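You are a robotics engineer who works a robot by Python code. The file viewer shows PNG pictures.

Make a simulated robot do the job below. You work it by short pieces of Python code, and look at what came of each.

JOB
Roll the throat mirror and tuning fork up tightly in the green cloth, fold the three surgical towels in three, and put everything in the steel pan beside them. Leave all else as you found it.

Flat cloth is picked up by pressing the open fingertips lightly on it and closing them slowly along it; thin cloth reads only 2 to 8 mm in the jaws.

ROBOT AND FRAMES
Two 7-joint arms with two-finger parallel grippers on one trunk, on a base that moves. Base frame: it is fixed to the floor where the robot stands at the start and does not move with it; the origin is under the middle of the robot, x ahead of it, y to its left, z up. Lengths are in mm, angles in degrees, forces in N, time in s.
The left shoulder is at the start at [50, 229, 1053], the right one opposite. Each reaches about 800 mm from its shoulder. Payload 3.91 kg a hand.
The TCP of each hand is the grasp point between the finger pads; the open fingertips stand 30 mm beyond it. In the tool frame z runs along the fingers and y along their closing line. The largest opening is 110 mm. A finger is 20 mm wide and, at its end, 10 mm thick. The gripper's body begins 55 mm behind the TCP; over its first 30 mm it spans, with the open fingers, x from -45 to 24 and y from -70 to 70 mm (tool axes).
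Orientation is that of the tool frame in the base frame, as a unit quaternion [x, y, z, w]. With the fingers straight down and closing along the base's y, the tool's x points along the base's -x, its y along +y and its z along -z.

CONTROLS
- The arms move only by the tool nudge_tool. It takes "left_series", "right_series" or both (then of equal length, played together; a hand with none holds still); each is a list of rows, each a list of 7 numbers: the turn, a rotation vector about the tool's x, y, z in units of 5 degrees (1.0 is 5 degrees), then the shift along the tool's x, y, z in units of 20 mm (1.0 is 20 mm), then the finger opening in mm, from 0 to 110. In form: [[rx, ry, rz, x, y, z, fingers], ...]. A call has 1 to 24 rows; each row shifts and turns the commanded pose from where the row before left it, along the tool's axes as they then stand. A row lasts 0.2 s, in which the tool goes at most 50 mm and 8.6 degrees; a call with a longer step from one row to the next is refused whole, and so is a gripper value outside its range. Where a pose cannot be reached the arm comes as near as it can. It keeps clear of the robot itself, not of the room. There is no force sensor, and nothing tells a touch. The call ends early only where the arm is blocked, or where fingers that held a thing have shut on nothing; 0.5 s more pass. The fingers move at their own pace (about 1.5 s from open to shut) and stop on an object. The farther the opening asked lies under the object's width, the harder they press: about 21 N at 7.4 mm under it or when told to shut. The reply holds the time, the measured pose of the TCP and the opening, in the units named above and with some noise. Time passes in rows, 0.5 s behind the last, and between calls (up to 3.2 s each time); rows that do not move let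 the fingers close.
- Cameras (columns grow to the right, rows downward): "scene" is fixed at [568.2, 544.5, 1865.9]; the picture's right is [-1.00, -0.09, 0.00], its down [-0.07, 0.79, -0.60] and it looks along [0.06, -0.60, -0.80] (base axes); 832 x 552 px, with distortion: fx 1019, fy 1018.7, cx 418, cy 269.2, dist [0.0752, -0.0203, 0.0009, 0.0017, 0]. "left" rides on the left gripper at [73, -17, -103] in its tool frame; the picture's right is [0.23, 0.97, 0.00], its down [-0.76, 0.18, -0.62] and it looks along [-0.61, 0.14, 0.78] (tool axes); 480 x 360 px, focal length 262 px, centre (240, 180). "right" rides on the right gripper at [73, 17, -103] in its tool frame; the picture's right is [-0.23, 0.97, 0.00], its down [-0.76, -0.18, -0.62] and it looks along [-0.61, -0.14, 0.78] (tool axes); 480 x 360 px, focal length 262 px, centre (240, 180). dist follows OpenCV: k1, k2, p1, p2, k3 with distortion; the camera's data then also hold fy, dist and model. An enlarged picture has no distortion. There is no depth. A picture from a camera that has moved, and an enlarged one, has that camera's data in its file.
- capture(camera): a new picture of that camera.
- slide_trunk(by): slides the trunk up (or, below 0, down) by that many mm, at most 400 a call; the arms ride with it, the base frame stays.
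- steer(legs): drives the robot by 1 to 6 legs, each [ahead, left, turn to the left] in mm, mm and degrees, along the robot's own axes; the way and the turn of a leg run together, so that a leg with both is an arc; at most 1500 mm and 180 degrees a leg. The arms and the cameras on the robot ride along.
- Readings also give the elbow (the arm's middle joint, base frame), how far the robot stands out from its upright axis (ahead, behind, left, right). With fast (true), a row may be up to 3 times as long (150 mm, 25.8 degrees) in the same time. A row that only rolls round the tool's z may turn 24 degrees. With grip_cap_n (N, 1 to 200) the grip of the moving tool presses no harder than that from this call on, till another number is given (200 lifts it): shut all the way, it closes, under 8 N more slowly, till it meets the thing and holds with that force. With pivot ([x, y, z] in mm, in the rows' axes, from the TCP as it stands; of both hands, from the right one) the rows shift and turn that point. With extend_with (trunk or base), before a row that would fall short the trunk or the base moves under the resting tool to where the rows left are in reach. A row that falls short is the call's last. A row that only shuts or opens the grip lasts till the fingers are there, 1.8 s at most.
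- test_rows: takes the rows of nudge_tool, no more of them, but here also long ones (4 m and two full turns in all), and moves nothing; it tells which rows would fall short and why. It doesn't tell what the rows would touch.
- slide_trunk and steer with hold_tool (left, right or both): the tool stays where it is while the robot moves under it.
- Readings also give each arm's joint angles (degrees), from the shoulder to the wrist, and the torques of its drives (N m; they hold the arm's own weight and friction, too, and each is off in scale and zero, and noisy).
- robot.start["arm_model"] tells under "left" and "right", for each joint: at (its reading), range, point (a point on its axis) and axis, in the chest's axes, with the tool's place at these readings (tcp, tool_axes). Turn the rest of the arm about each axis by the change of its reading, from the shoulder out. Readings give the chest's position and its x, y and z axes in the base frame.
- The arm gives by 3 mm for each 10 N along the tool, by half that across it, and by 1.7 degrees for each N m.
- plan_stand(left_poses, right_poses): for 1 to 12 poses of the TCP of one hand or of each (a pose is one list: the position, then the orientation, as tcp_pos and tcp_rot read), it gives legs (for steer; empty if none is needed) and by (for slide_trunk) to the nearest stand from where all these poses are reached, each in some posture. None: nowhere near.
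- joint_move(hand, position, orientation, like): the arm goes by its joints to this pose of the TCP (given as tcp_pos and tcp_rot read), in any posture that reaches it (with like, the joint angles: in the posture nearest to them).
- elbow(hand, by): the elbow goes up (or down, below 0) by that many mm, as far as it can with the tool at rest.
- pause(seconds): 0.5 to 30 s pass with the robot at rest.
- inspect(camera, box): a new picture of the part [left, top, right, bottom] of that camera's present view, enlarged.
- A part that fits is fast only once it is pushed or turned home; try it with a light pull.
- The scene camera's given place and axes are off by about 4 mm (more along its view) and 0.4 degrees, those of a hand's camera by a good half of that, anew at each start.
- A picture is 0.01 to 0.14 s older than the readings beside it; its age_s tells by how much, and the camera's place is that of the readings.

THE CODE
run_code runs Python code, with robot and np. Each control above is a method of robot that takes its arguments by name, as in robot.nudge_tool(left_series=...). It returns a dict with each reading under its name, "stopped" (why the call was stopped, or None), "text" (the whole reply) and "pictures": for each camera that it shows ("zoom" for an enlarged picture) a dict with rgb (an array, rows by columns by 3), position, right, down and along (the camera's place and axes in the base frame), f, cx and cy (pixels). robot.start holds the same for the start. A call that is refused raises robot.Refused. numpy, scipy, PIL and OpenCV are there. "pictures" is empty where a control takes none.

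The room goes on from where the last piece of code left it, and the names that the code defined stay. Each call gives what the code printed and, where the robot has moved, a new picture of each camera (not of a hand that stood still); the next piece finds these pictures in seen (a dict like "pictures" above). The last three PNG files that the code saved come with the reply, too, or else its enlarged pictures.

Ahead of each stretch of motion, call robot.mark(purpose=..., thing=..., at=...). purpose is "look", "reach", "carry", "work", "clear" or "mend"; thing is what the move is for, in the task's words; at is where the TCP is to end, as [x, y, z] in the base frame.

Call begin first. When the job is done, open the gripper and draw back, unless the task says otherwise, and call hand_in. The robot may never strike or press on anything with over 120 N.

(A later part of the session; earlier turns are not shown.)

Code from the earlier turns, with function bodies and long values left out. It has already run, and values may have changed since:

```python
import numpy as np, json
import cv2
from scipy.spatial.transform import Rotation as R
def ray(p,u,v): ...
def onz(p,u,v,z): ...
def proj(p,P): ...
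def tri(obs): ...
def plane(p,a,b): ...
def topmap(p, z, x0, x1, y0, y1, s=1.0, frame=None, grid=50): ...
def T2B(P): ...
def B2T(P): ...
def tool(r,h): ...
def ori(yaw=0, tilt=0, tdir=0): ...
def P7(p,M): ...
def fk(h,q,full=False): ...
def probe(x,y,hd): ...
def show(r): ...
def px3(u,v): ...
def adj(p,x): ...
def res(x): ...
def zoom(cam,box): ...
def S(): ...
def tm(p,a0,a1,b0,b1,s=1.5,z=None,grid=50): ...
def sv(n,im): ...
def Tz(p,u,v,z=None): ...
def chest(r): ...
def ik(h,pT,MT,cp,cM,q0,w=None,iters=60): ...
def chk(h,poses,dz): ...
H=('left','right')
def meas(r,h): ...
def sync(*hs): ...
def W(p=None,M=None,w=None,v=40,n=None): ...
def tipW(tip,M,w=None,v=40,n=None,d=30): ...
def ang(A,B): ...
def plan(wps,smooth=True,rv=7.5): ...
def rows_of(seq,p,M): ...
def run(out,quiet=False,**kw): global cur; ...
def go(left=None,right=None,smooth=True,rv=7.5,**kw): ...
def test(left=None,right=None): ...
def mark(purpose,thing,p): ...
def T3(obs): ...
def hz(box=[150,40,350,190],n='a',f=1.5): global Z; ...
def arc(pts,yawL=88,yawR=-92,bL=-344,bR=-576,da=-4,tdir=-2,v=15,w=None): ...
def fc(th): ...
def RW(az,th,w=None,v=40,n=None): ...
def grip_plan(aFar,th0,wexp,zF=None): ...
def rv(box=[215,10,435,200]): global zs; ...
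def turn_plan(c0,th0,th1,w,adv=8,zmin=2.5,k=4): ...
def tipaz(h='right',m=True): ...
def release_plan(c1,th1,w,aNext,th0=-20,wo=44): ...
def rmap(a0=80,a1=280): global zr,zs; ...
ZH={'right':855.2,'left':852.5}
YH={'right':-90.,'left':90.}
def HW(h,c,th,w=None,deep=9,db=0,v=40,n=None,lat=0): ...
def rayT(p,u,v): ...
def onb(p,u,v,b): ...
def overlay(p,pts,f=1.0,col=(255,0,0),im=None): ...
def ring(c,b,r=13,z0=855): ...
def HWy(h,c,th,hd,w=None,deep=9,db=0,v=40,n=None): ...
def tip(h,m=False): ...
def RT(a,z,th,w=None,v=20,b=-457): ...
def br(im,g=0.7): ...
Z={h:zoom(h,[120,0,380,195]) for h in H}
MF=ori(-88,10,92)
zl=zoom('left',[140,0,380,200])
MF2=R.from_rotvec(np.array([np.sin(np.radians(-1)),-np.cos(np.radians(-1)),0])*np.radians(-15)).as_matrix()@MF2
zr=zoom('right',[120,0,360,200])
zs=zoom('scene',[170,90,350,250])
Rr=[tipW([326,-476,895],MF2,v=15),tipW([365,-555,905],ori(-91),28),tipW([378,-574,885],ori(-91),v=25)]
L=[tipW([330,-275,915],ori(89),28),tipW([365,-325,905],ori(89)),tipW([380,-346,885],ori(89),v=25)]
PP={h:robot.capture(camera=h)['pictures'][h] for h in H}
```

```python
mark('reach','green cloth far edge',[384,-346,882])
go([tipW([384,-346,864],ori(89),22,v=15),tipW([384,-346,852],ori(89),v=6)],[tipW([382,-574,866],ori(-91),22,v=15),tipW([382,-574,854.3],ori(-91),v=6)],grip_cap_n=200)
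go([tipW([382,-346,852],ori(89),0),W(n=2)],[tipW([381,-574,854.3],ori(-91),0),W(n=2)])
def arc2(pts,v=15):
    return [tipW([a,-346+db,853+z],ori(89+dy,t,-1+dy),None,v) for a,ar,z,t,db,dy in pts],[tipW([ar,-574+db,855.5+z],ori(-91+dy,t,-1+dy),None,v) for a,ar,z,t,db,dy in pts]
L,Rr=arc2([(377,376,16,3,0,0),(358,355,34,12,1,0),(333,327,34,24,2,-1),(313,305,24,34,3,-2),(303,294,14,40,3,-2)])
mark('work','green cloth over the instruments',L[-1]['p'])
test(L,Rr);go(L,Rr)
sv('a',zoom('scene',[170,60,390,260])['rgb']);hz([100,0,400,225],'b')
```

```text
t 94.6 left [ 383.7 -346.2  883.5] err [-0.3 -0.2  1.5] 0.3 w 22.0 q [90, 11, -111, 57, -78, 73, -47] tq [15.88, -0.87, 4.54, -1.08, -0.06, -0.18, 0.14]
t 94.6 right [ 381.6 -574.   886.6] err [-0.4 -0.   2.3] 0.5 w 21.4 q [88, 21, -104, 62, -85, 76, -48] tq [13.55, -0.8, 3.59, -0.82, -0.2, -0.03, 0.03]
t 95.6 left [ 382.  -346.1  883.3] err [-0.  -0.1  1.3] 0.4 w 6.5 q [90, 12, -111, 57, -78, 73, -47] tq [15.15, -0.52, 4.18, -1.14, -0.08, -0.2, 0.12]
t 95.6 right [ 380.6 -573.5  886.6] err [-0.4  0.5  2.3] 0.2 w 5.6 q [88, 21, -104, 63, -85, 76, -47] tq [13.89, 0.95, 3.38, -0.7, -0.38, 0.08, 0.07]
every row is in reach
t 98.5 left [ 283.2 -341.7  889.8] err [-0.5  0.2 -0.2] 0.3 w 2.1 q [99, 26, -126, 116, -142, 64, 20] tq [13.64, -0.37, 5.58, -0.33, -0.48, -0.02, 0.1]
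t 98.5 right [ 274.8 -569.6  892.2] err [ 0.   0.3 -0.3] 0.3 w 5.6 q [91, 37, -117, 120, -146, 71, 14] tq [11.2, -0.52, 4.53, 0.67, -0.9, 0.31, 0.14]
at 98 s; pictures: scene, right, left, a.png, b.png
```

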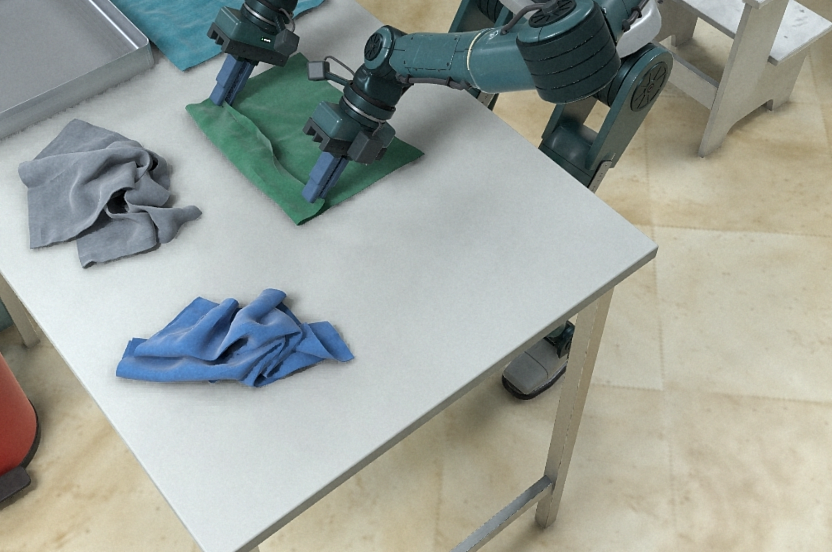

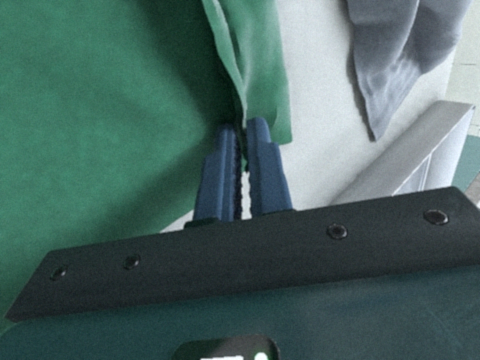

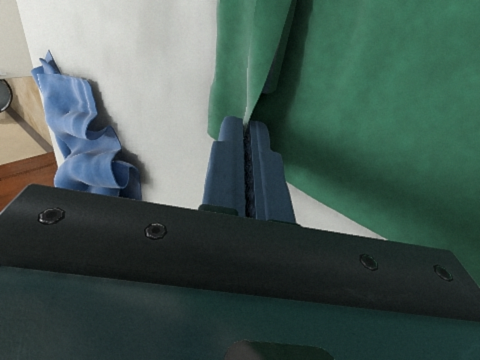

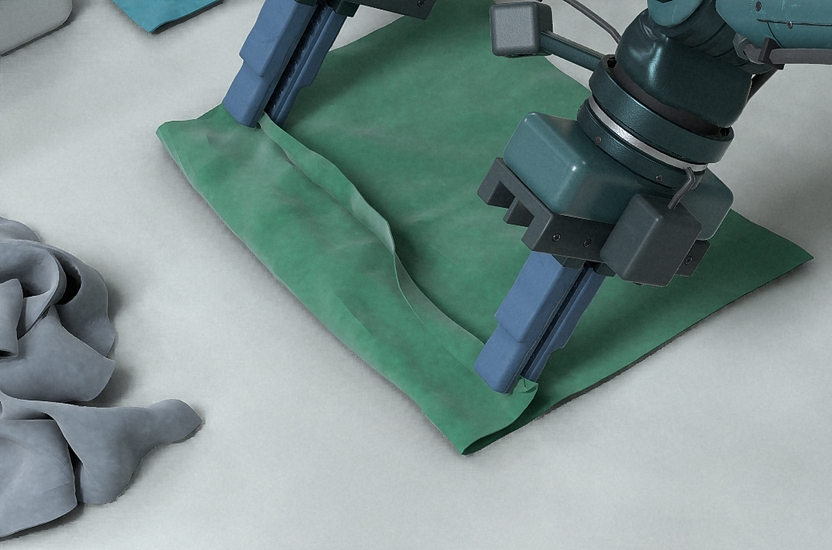

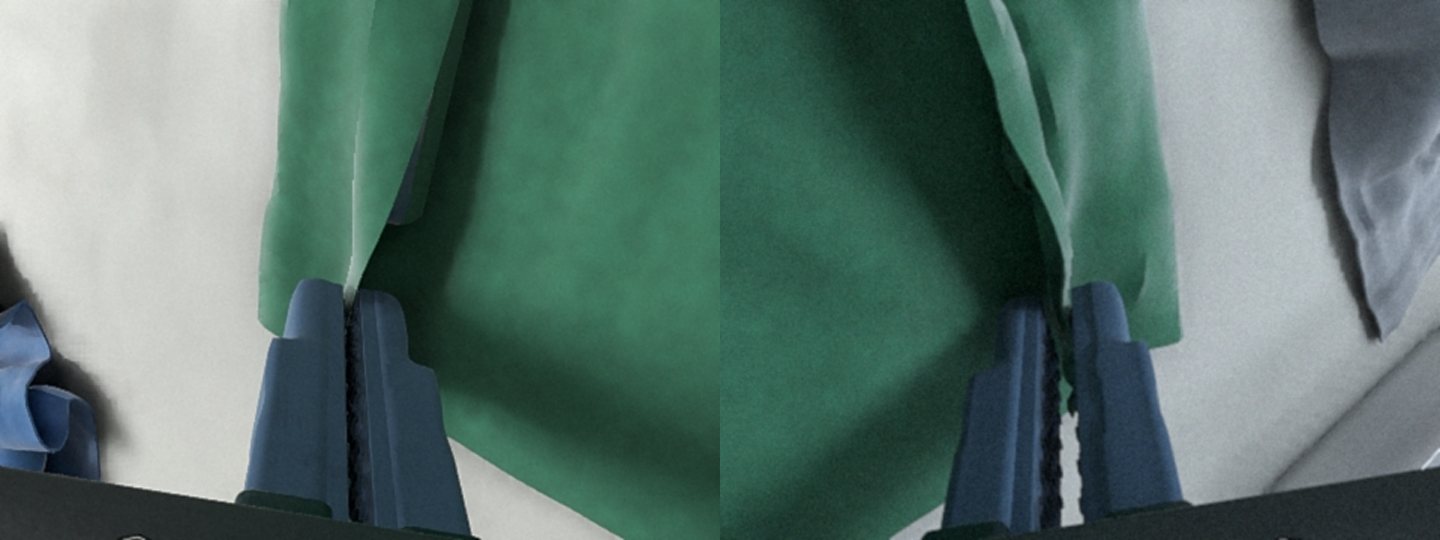

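```python
L,Rr=arc2([(293,285,10,40,3,-2)],v=6)
go(L,Rr,quiet=True)
go([W(w=14)],[W(w=16)],quiet=True)
L,Rr=arc2([(279,271,14,36,3,-2),(272,266,48,24,3,-2)],v=16)
L+=[tipW([250,-235,935],ori(86,0,0),44)]
Rr+=[tipW([312,-462,895],ori(-92,0,0),60)]
mark('reach','green cloth with the instruments',Rr[-1]['p'])
test(L,Rr);go(L,Rr)
def rmap(a0=200,a1=370,box=[170,50,400,250]):
    global zs,zr
    zs=zoom('scene',box);sv('b',zs['rgb']);zr=robot.capture(camera='right')['pictures']['right']
    sv('a',np.hstack([tm(zs,a0,a1,-620,-290,2.5,grid=20),tm(zr,a0,a1,-620,-380,2.5,grid=20,z=864)]))
rmap()
```

```text
every row is in reach
t 102.0 left [ 249.8 -234.7  965.2] err [-0.2  0.3  0.2] 0.4 w 44.1 q [112, 44, -120, 106, -78, 72, -37] tq [12.46, -2.61, 5.73, -1.26, -0.1, -0.11, 0.17]
t 102.0 right [ 311.4 -461.2  924.5] err [-0.6  0.8 -0.5] 0.3 w 59.5 q [93, 13, -104, 77, -84, 78, -26] tq [15.05, 0.21, 4.91, -0.39, -0.26, 0.0, 0.15]
at 102 s; pictures: scene, right, left, b.png, a.png
```

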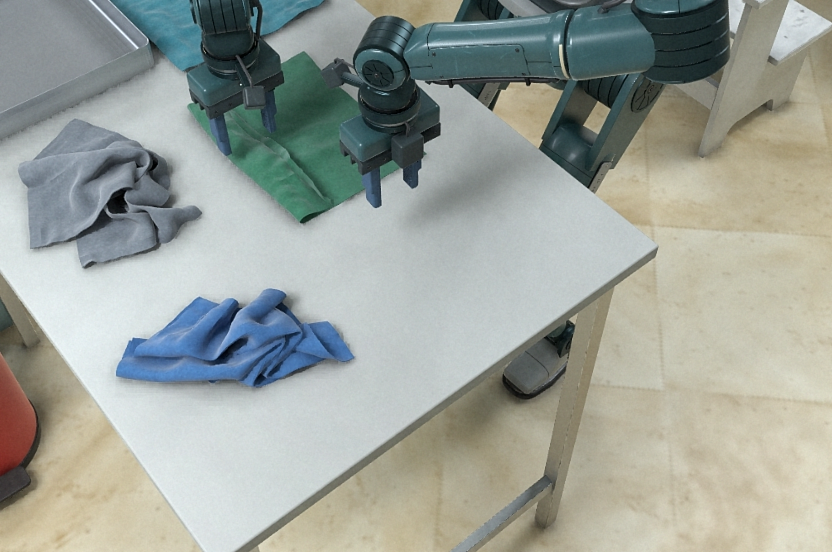

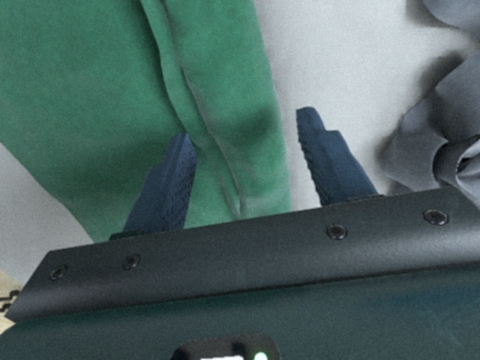

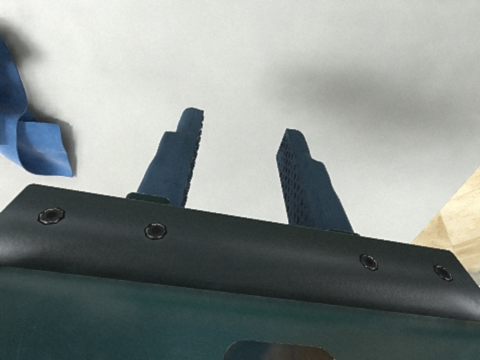

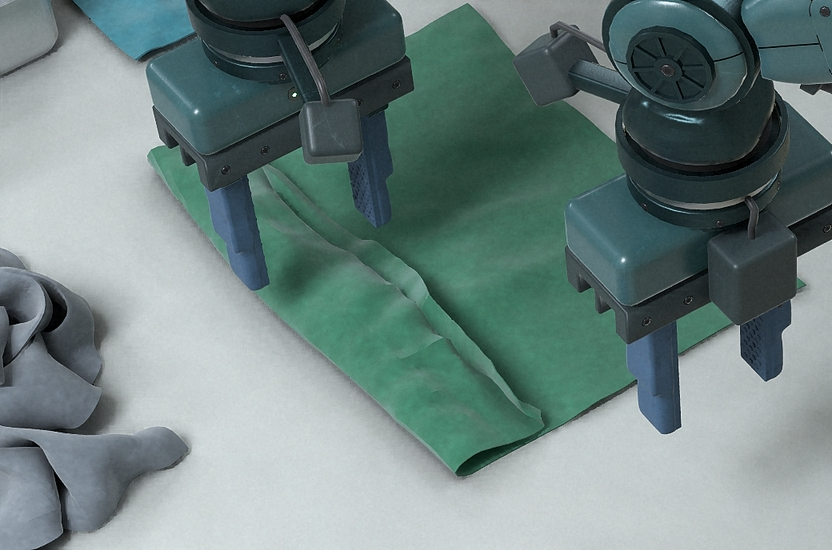

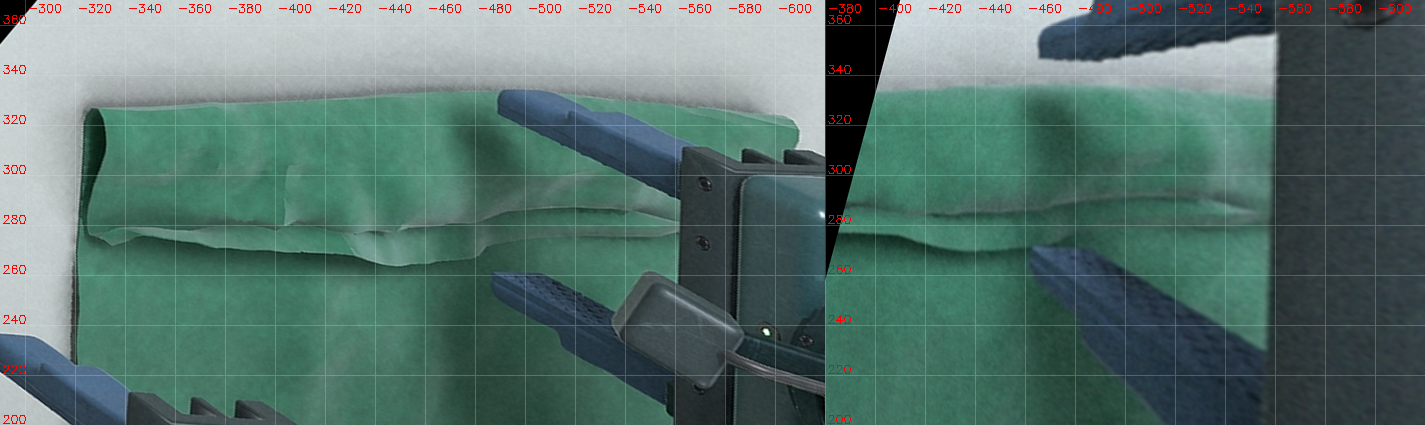

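```python
HD=-0.5
BH={'right':-452.,'left':-403.}
def HW(h,c,th,w=None,deep=0,db=0,v=40,n=None,lat=0,hd=None):
    hd=HD if hd is None else hd
    f,cc=fc(th);t=np.array(c,float)+f*deep+cc*lat
    s=1 if h=='left' else -1
    return tipW([t[0],BH[h]+s*db,ZH[h]+t[1]],ori(YH[h]+hd,th,hd),w,v,n)
A_=[HW('right',[310,16],0,58,v=20),HW('right',[310,3],0,v=7)]
mark('reach','green cloth with the instruments',A_[-1]['p'])
go(right=A_)
go(right=[W(w=48),W(w=0),W(n=2)],grip_cap_n=16)
def rz(box=[200,70,380,240],h='right'):
    sv('a',cv2.resize(zoom(h,[100,0,380,230])['rgb'],None,fx=2,fy=2,interpolation=cv2.INTER_CUBIC));rv(box)
rz()
```

```text
t 103.2 right [ 309.7 -451.8  888. ] err [-0.3  0.2 -0.2] 0.6 w 59.5 q [90, 11, -105, 75, -86, 75, -26] tq [14.04, -0.87, 4.65, -0.82, -0.32, -0.01, 0.06]
t 107.0 right [ 309.9 -451.8  888.1] err [-0.1  0.2 -0.1] 0.4 w 15.3 q [90, 11, -105, 75, -86, 75, -26] tq [14.42, -0.26, 4.78, -0.61, -0.14, 0.13, 0.06]
at 107 s; pictures: scene, right, a.png, b.png
```

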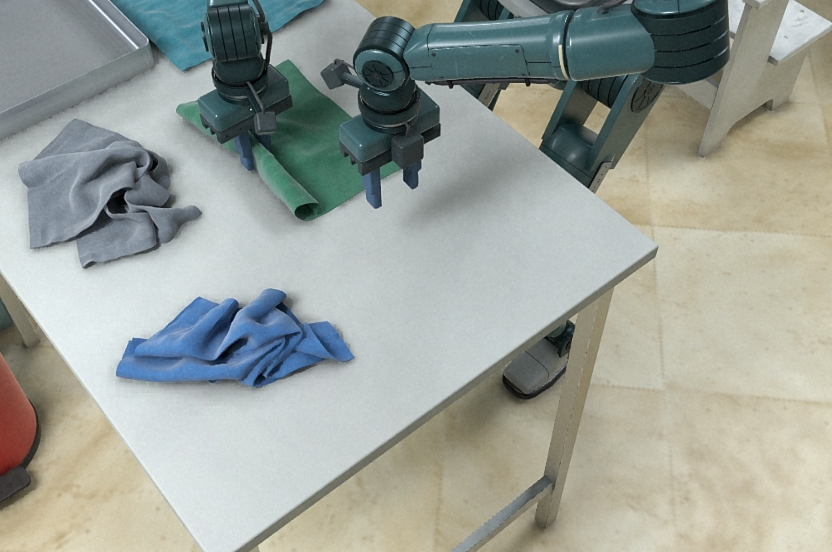

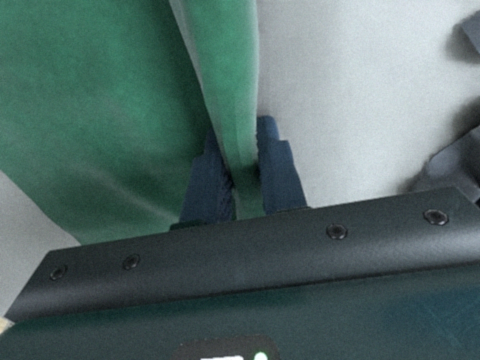

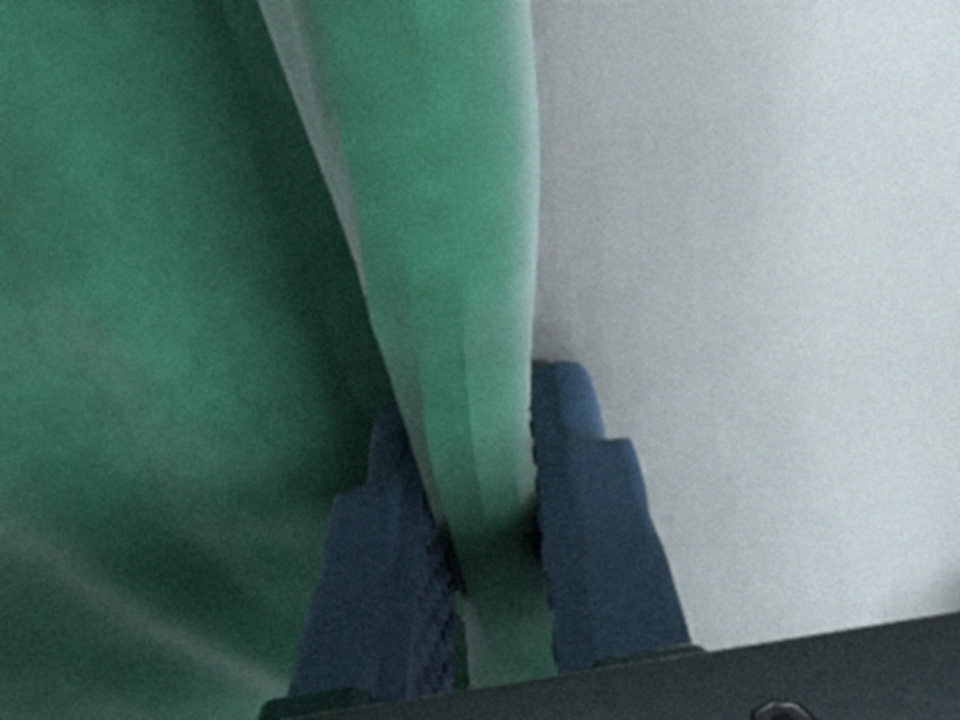

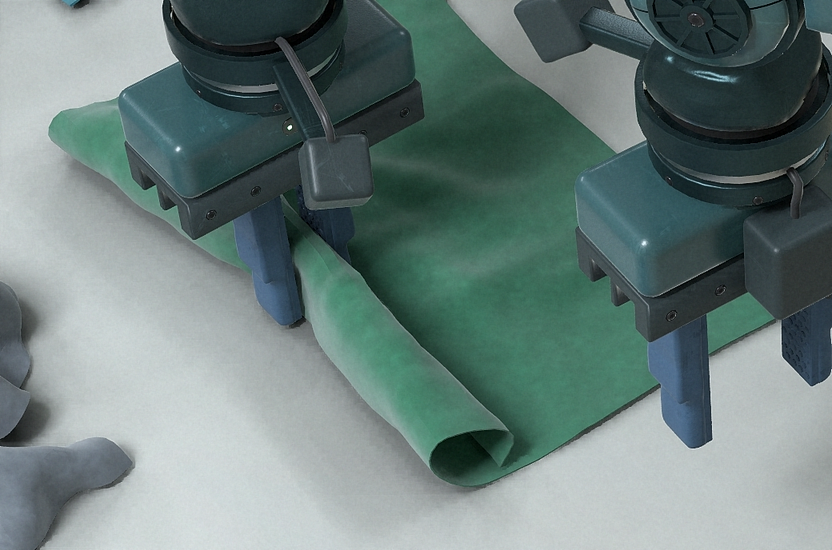

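```python
def turn2(h,M0,th0,th1,w,deep=4.5,adv=6,zmin=2.,k=3):
    out=[]
    for i in range(1,k+1):
        u=i/k;th=th0+(th1-th0)*u;t=np.radians(th)
        z=max(M0[1]+1,zmin+(w/2+9)*abs(np.sin(t))+deep*np.cos(t))
        out.append(HW(h,[M0[0]-adv*u,z],th,deep=deep))
    return out
T_=turn2('right',[310,7.5],0,50,15.3)
mark('work','roll the green cloth',T_[-1]['p'])
go(right=T_,rv=8.3);rz()
```

```text
t 109.2 right [ 283.9 -451.5  890.5] err [-0.6  0.3  1.3] 0.4 w 15.3 q [92, 12, -121, 109, -150, 78, 29] tq [11.02, -0.47, 3.67, 0.19, -0.7, 0.37, 0.16]
at 109 s; pictures: scene, right, a.png, b.png
```

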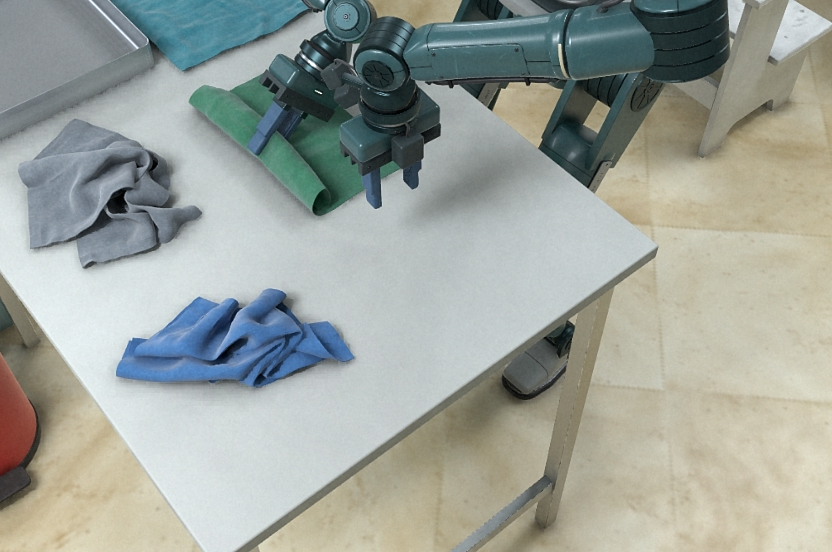

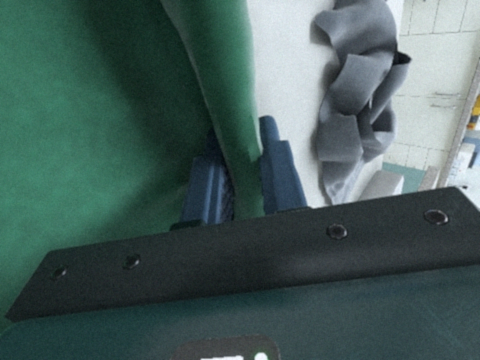

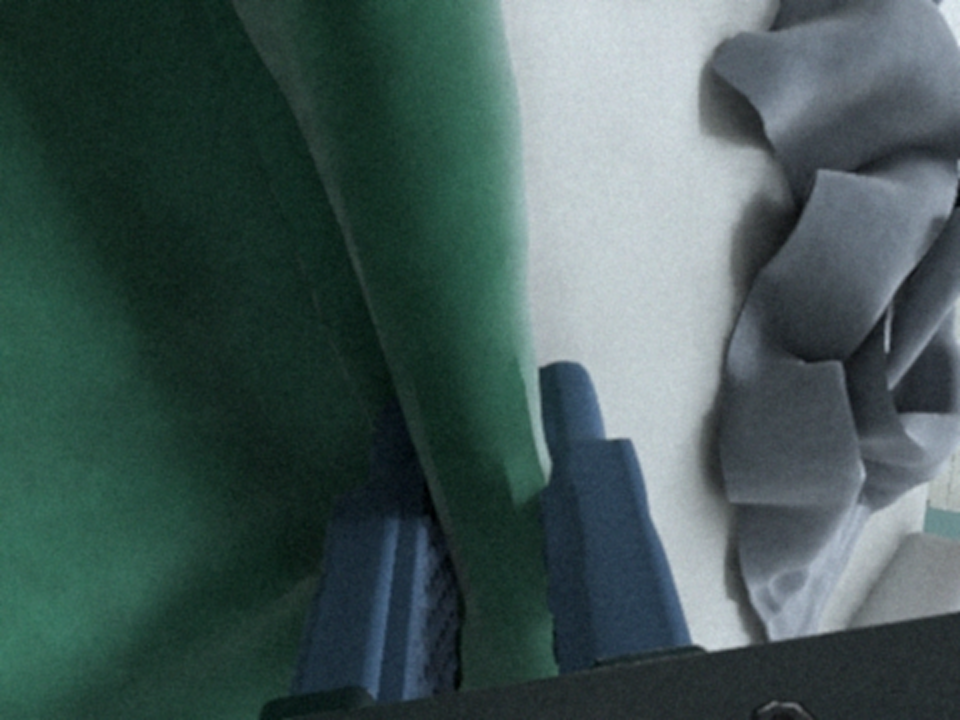

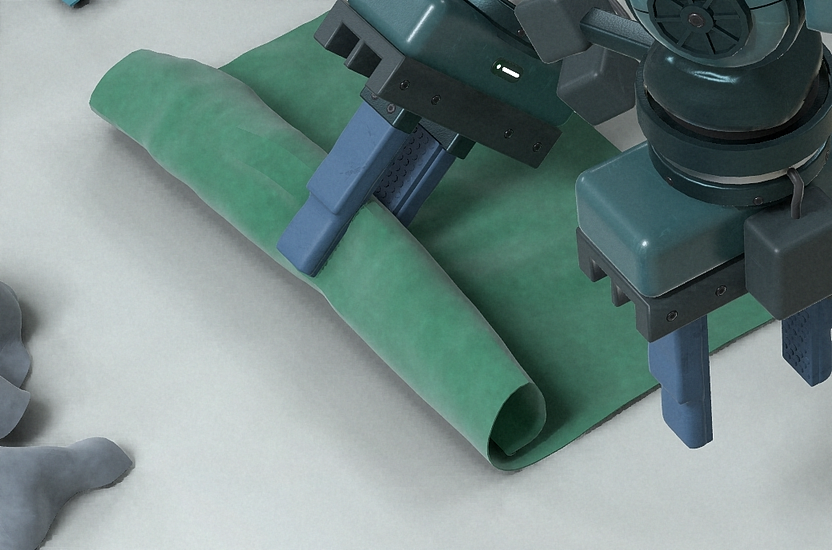

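```python
def release2(h,th1,w,aNext,wo=58,th0=0):
    f,c=fc(th1);t=tip(h);c1=np.array([t[0],t[2]-ZH[h]]);p1=c1+c*4.5
    return [HW(h,p1,th1,w+9,n=2),HW(h,p1+[-42,1],th1-6,v=22),HW(h,p1+[-52,22],th1-20),HW(h,[aNext-10,48],th0+8,wo),HW(h,[aNext,42],th0)]
Rp=release2('right',50,15.3,285)
mark('work','roll the green cloth',Rp[-1]['p'])
go(right=Rp,rv=8.3);rmap(120,350)
```

```text
t 111.7 right [ 285.  -451.3  926.9] err [-0.   0.7 -0.3] 0.3 w 58.4 q [93, 14, -103, 84, -85, 78, -21] tq [13.81, 0.06, 5.25, -0.18, -0.28, 0.01, 0.14]
at 112 s; pictures: scene, right, b.png, a.png
```

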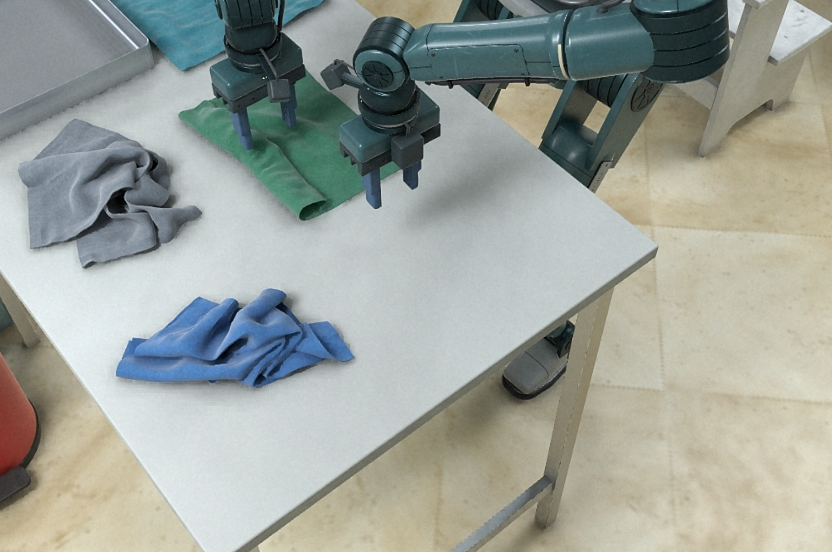

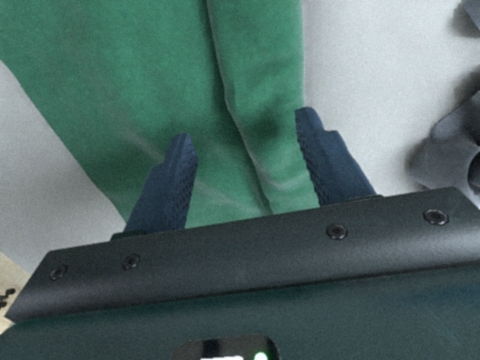

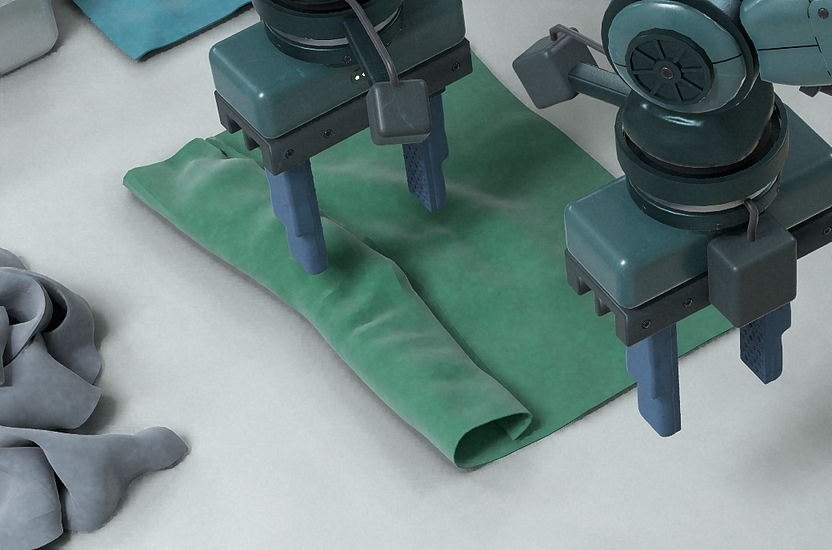

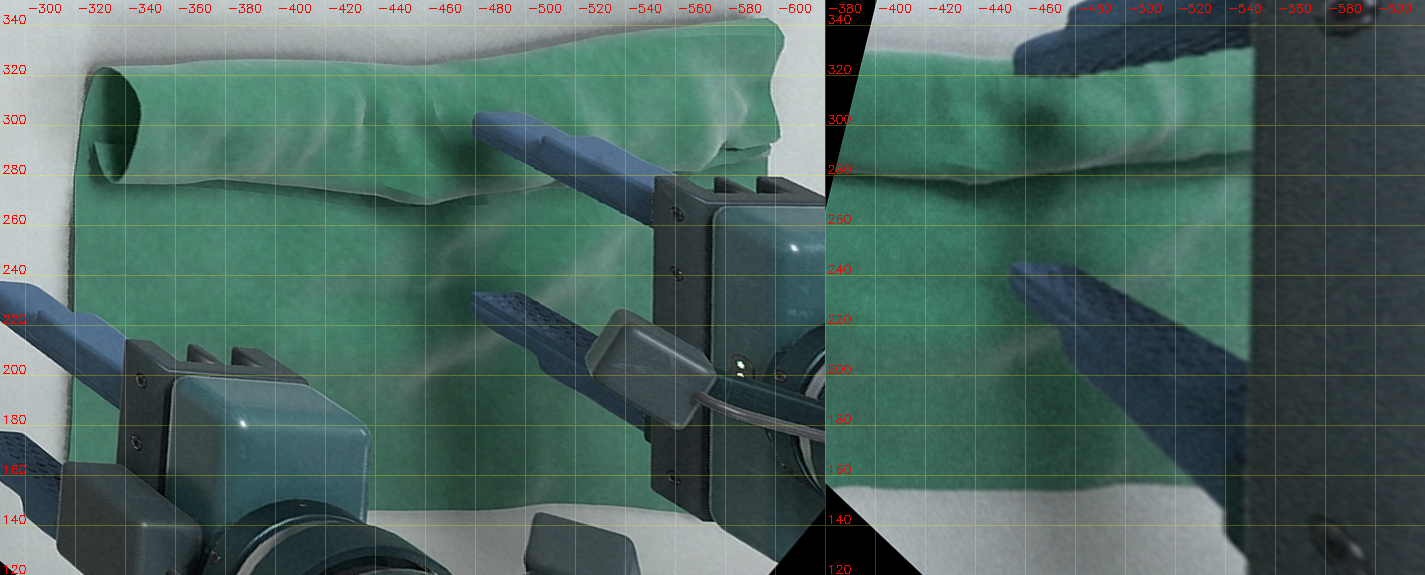

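```python
def nearedge(zs,b=-530):
    im=tm(zs,20,300,b-10,b+10,2,grid=0).astype(int);g=((im[...,1]-im[...,0])>25).mean(1)>.5
    return 300-np.where(g)[0].max()/2
def NE(): return nearedge(zoom('scene',[250,20,400,140]),-560)
print('near edge',NE())
A_=[HW('right',[301,18],0,60,v=20),HW('right',[301,3],0,v=7)]
mark('work','roll the green cloth',A_[-1]['p'])
go(right=A_,quiet=True)
go(right=[W(w=0)],grip_cap_n=6)
print('near edge',NE());rz()
```

```text
near edge 146.0
t 114.5 right [ 301.4 -451.7  888.3] err [0.4 0.3 0.1] 0.5 w 39.8 q [89, 12, -105, 78, -88, 75, -24] tq [14.39, -0.11, 4.91, -0.07, -0.17, 0.09, 0.11]
near edge 143.5
at 115 s; pictures: scene, right, a.png, b.png
```

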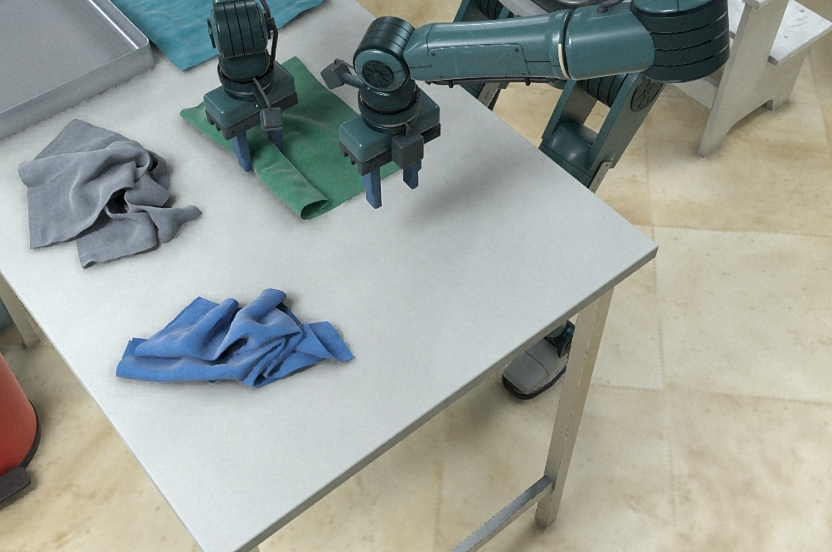

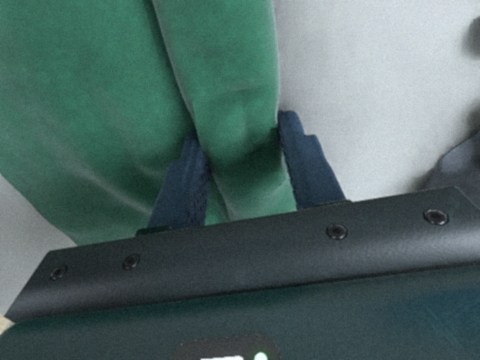

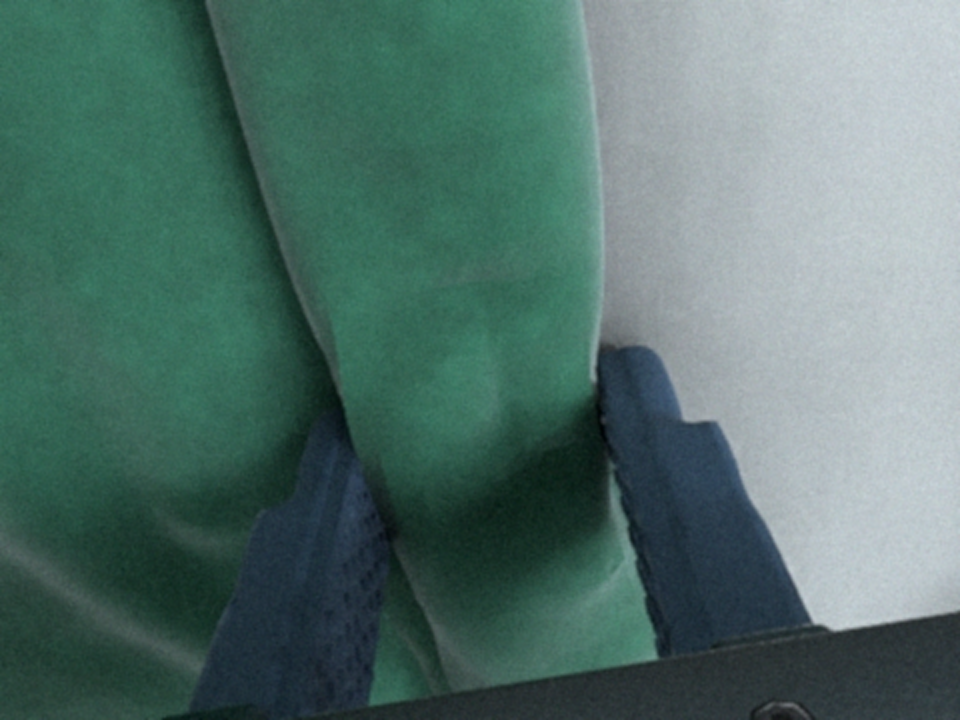

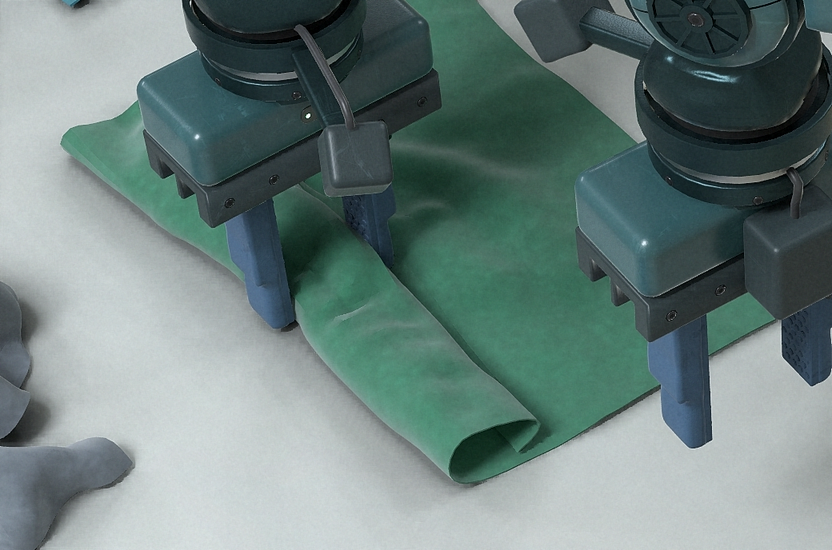

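```python
BH['left']=-393.
def turnW(h,aN,w,th1,adv=2,k=3,th0=0):
    out=[]
    for i in range(1,k+1):
        u=i/k;th=th0+(th1-th0)*u;f,c=fc(th)
        Ni=np.array([aN-adv*u,max(3.5,2.5+9*np.sin(np.radians(th)))])
        out.append(HW(h,Ni+c*w/2,th))
    return out
Rr=turnW('right',281.3,39.8,58)
L=[HW('left',[265,85],0,54,db=150),HW('left',[285,75],-6,db=110),HW('left',[295,66],-10,db=45)]
L2=[HW('left',[293,62],-10,db=0),HW('left',[284,7],-10)]
test(L+L2,Rr+[W(),W()])
mark('work','roll the green cloth',Rr[-1]['p'])
go(L+L2[:1],Rr+[W()],rv=8.3)
hz([100,0,400,225]);rv([200,70,380,240]);print(NE())
```

```text
every row is in reach
t 117.3 left [ 297.7 -393.7  943.7] err [-0.5 -0.7 -0.3] 0.2 w 54.1 q [100, 11, -113, 73, -65, 79, -35] tq [16.37, -0.03, 5.54, -1.46, 0.06, -0.13, 0.13]
t 117.3 right [ 263.5 -450.5  899.2] err [-0.9  1.3  1.1] 0.3 w 39.9 q [92, 9, -124, 114, -158, 87, 36] tq [11.28, 0.33, 3.69, 0.43, -0.57, 0.31, 0.09]
20.5
at 117 s; pictures: scene, right, left, a.png, b.png
```

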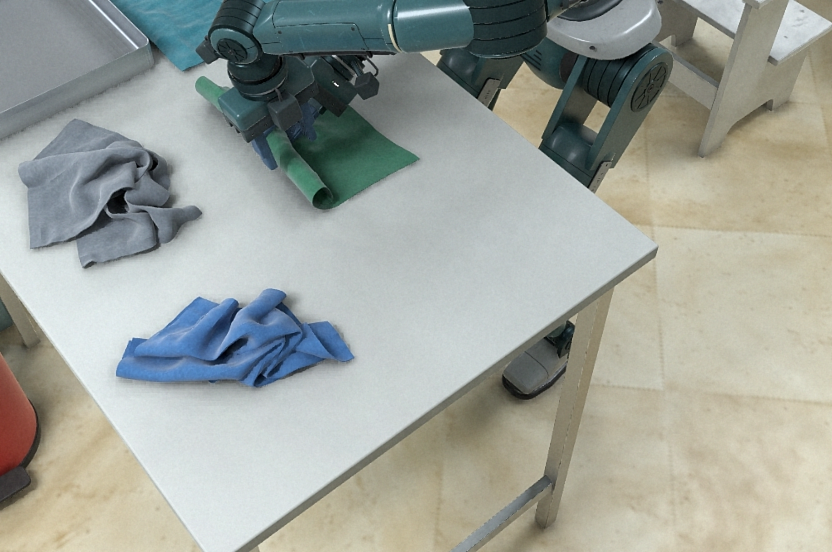

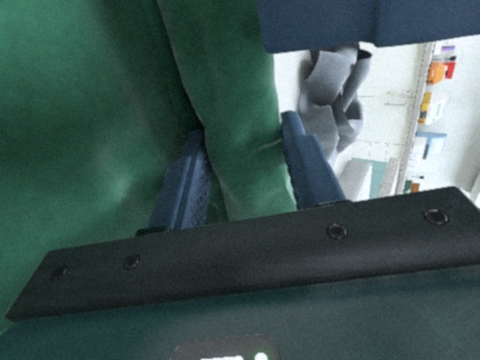

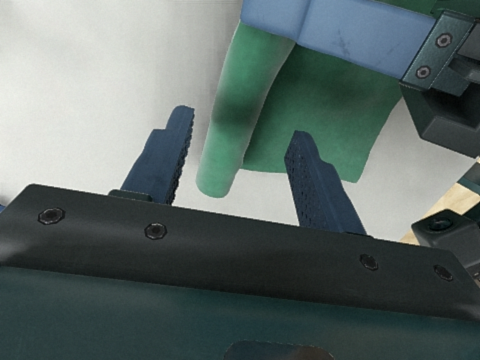

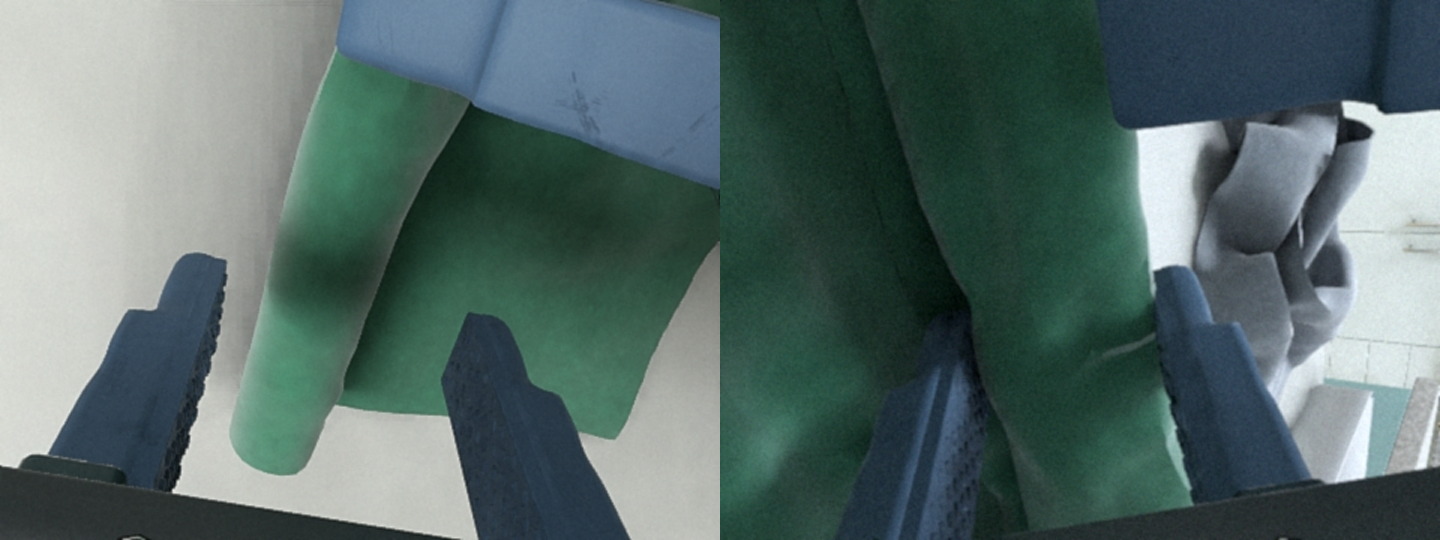

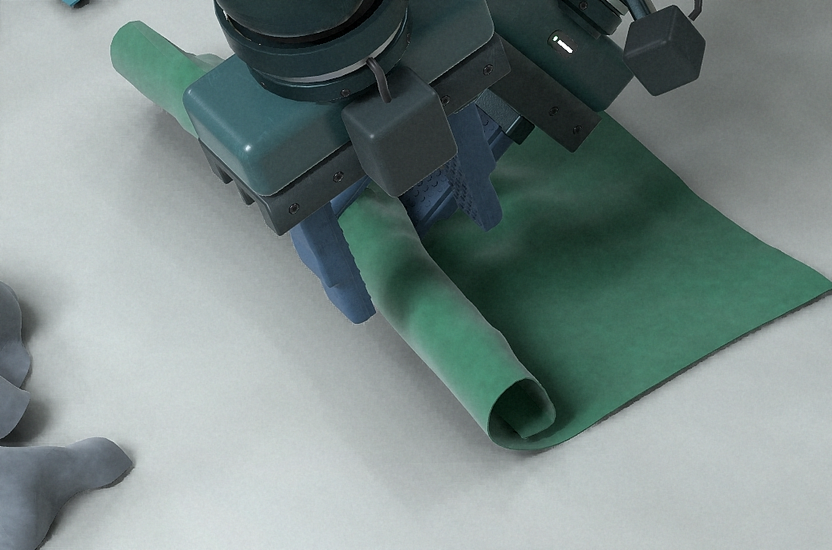

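```python
def rect(b): 
    c=[(280.7,8.5),(267.1,17),(288.3,51),(301.9,42.4)];out=[]
    for i in range(4):
        for u in np.linspace(0,1,8): p=np.array(c[i])*(1-u)+np.array(c[(i+1)%4])*u;out.append([p[0],b,854+p[1]])
    return out
sv('a',overlay(Z['left'],rect(-393),2));sv('b',overlay(zs,rect(-388),1.2))
```

```text
at 117 s; pictures: a.png, b.png
```

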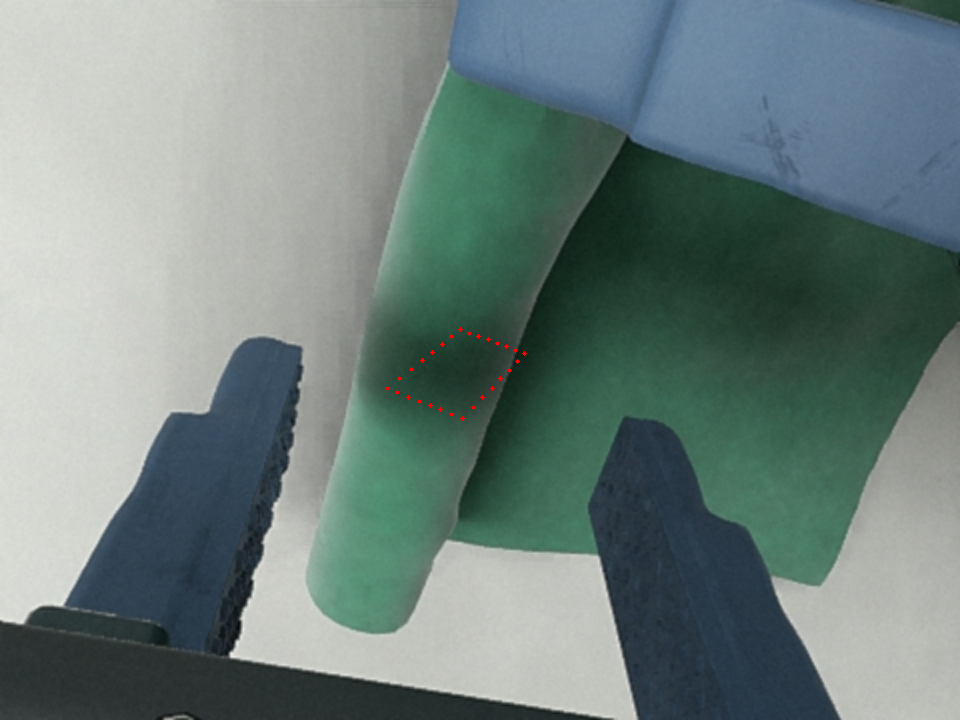

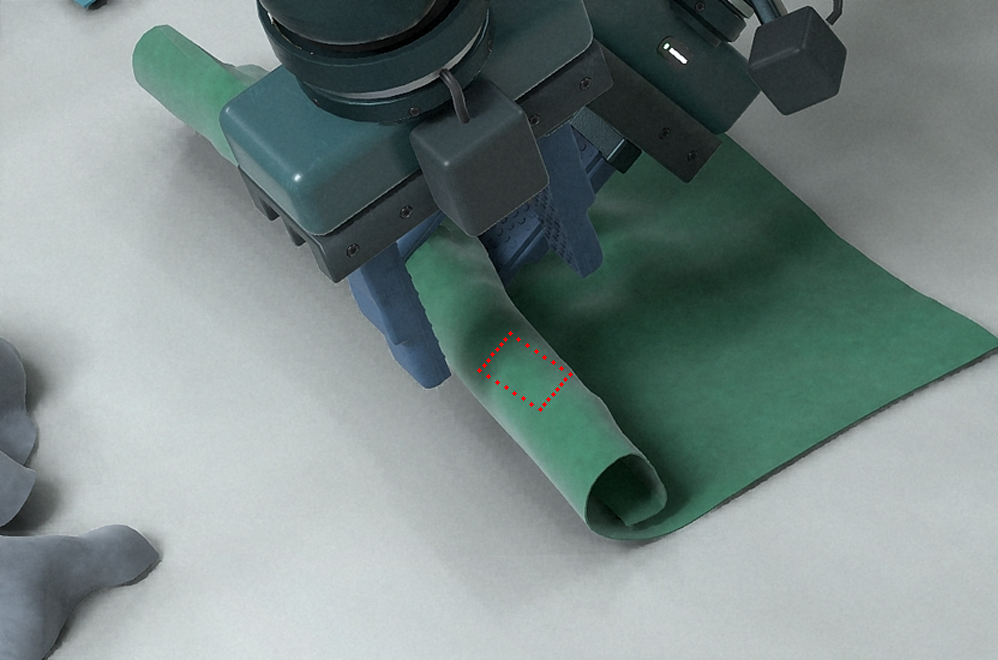

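```python
L=[HW('left',[290,25],-10,v=20),HW('left',[286.5,7],-10,v=9)]
mark('work','roll the green cloth',L[-1]['p'])
go(L)
go([W(w=25)],grip_cap_n=10)
def leave(h,th1,w,aN,wo=56):
    f,c=fc(th1);t=tip(h);c1=np.array([t[0],t[2]-ZH[h]]);p1=c1+c*5
    return [HW(h,p1,th1,w+9,n=2),HW(h,p1+[-26,6],th1,v=14),HW(h,p1+[-42,25],th1-4,db=50),HW(h,[aN-30,70],th1-18,wo,db=130)]
Rr=leave('right',58,39.8,285)
test(right=Rr);go(right=Rr,grip_cap_n=10)
go([W(w=0)],grip_cap_n=16)
rz(h='left')
```

```text
t 118.6 left [ 291.2 -393.3  888.9] err [-0.5 -0.2 -0.1] 0.2 w 54.1 q [95, 11, -116, 73, -68, 74, -34] tq [15.89, -0.19, 5.52, -1.13, 0.04, -0.1, 0.15]
t 120.6 left [ 291.1 -392.9  888.6] err [-0.6  0.1 -0.4] 0.3 w 24.1 q [95, 11, -116, 73, -68, 74, -34] tq [15.48, -0.09, 5.56, -1.35, 0.07, -0.04, 0.13]
every row is in reach
t 122.9 right [ 235.4 -581.2  947.7] err [-0.3  0.7 -0.5] 0.2 w 55.8 q [109, 39, -127, 133, -139, 69, 19] tq [10.01, -1.16, 4.32, 0.08, -0.7, 0.35, 0.17]
t 123.8 left [ 291.4 -392.8  888.5] err [-0.3  0.2 -0.5] 0.3 w 15.3 q [95, 11, -115, 73, -69, 74, -34] tq [15.72, -0.43, 5.68, -1.29, 0.14, -0.06, 0.12]
at 124 s; pictures: scene, right, left, a.png, b.png
```

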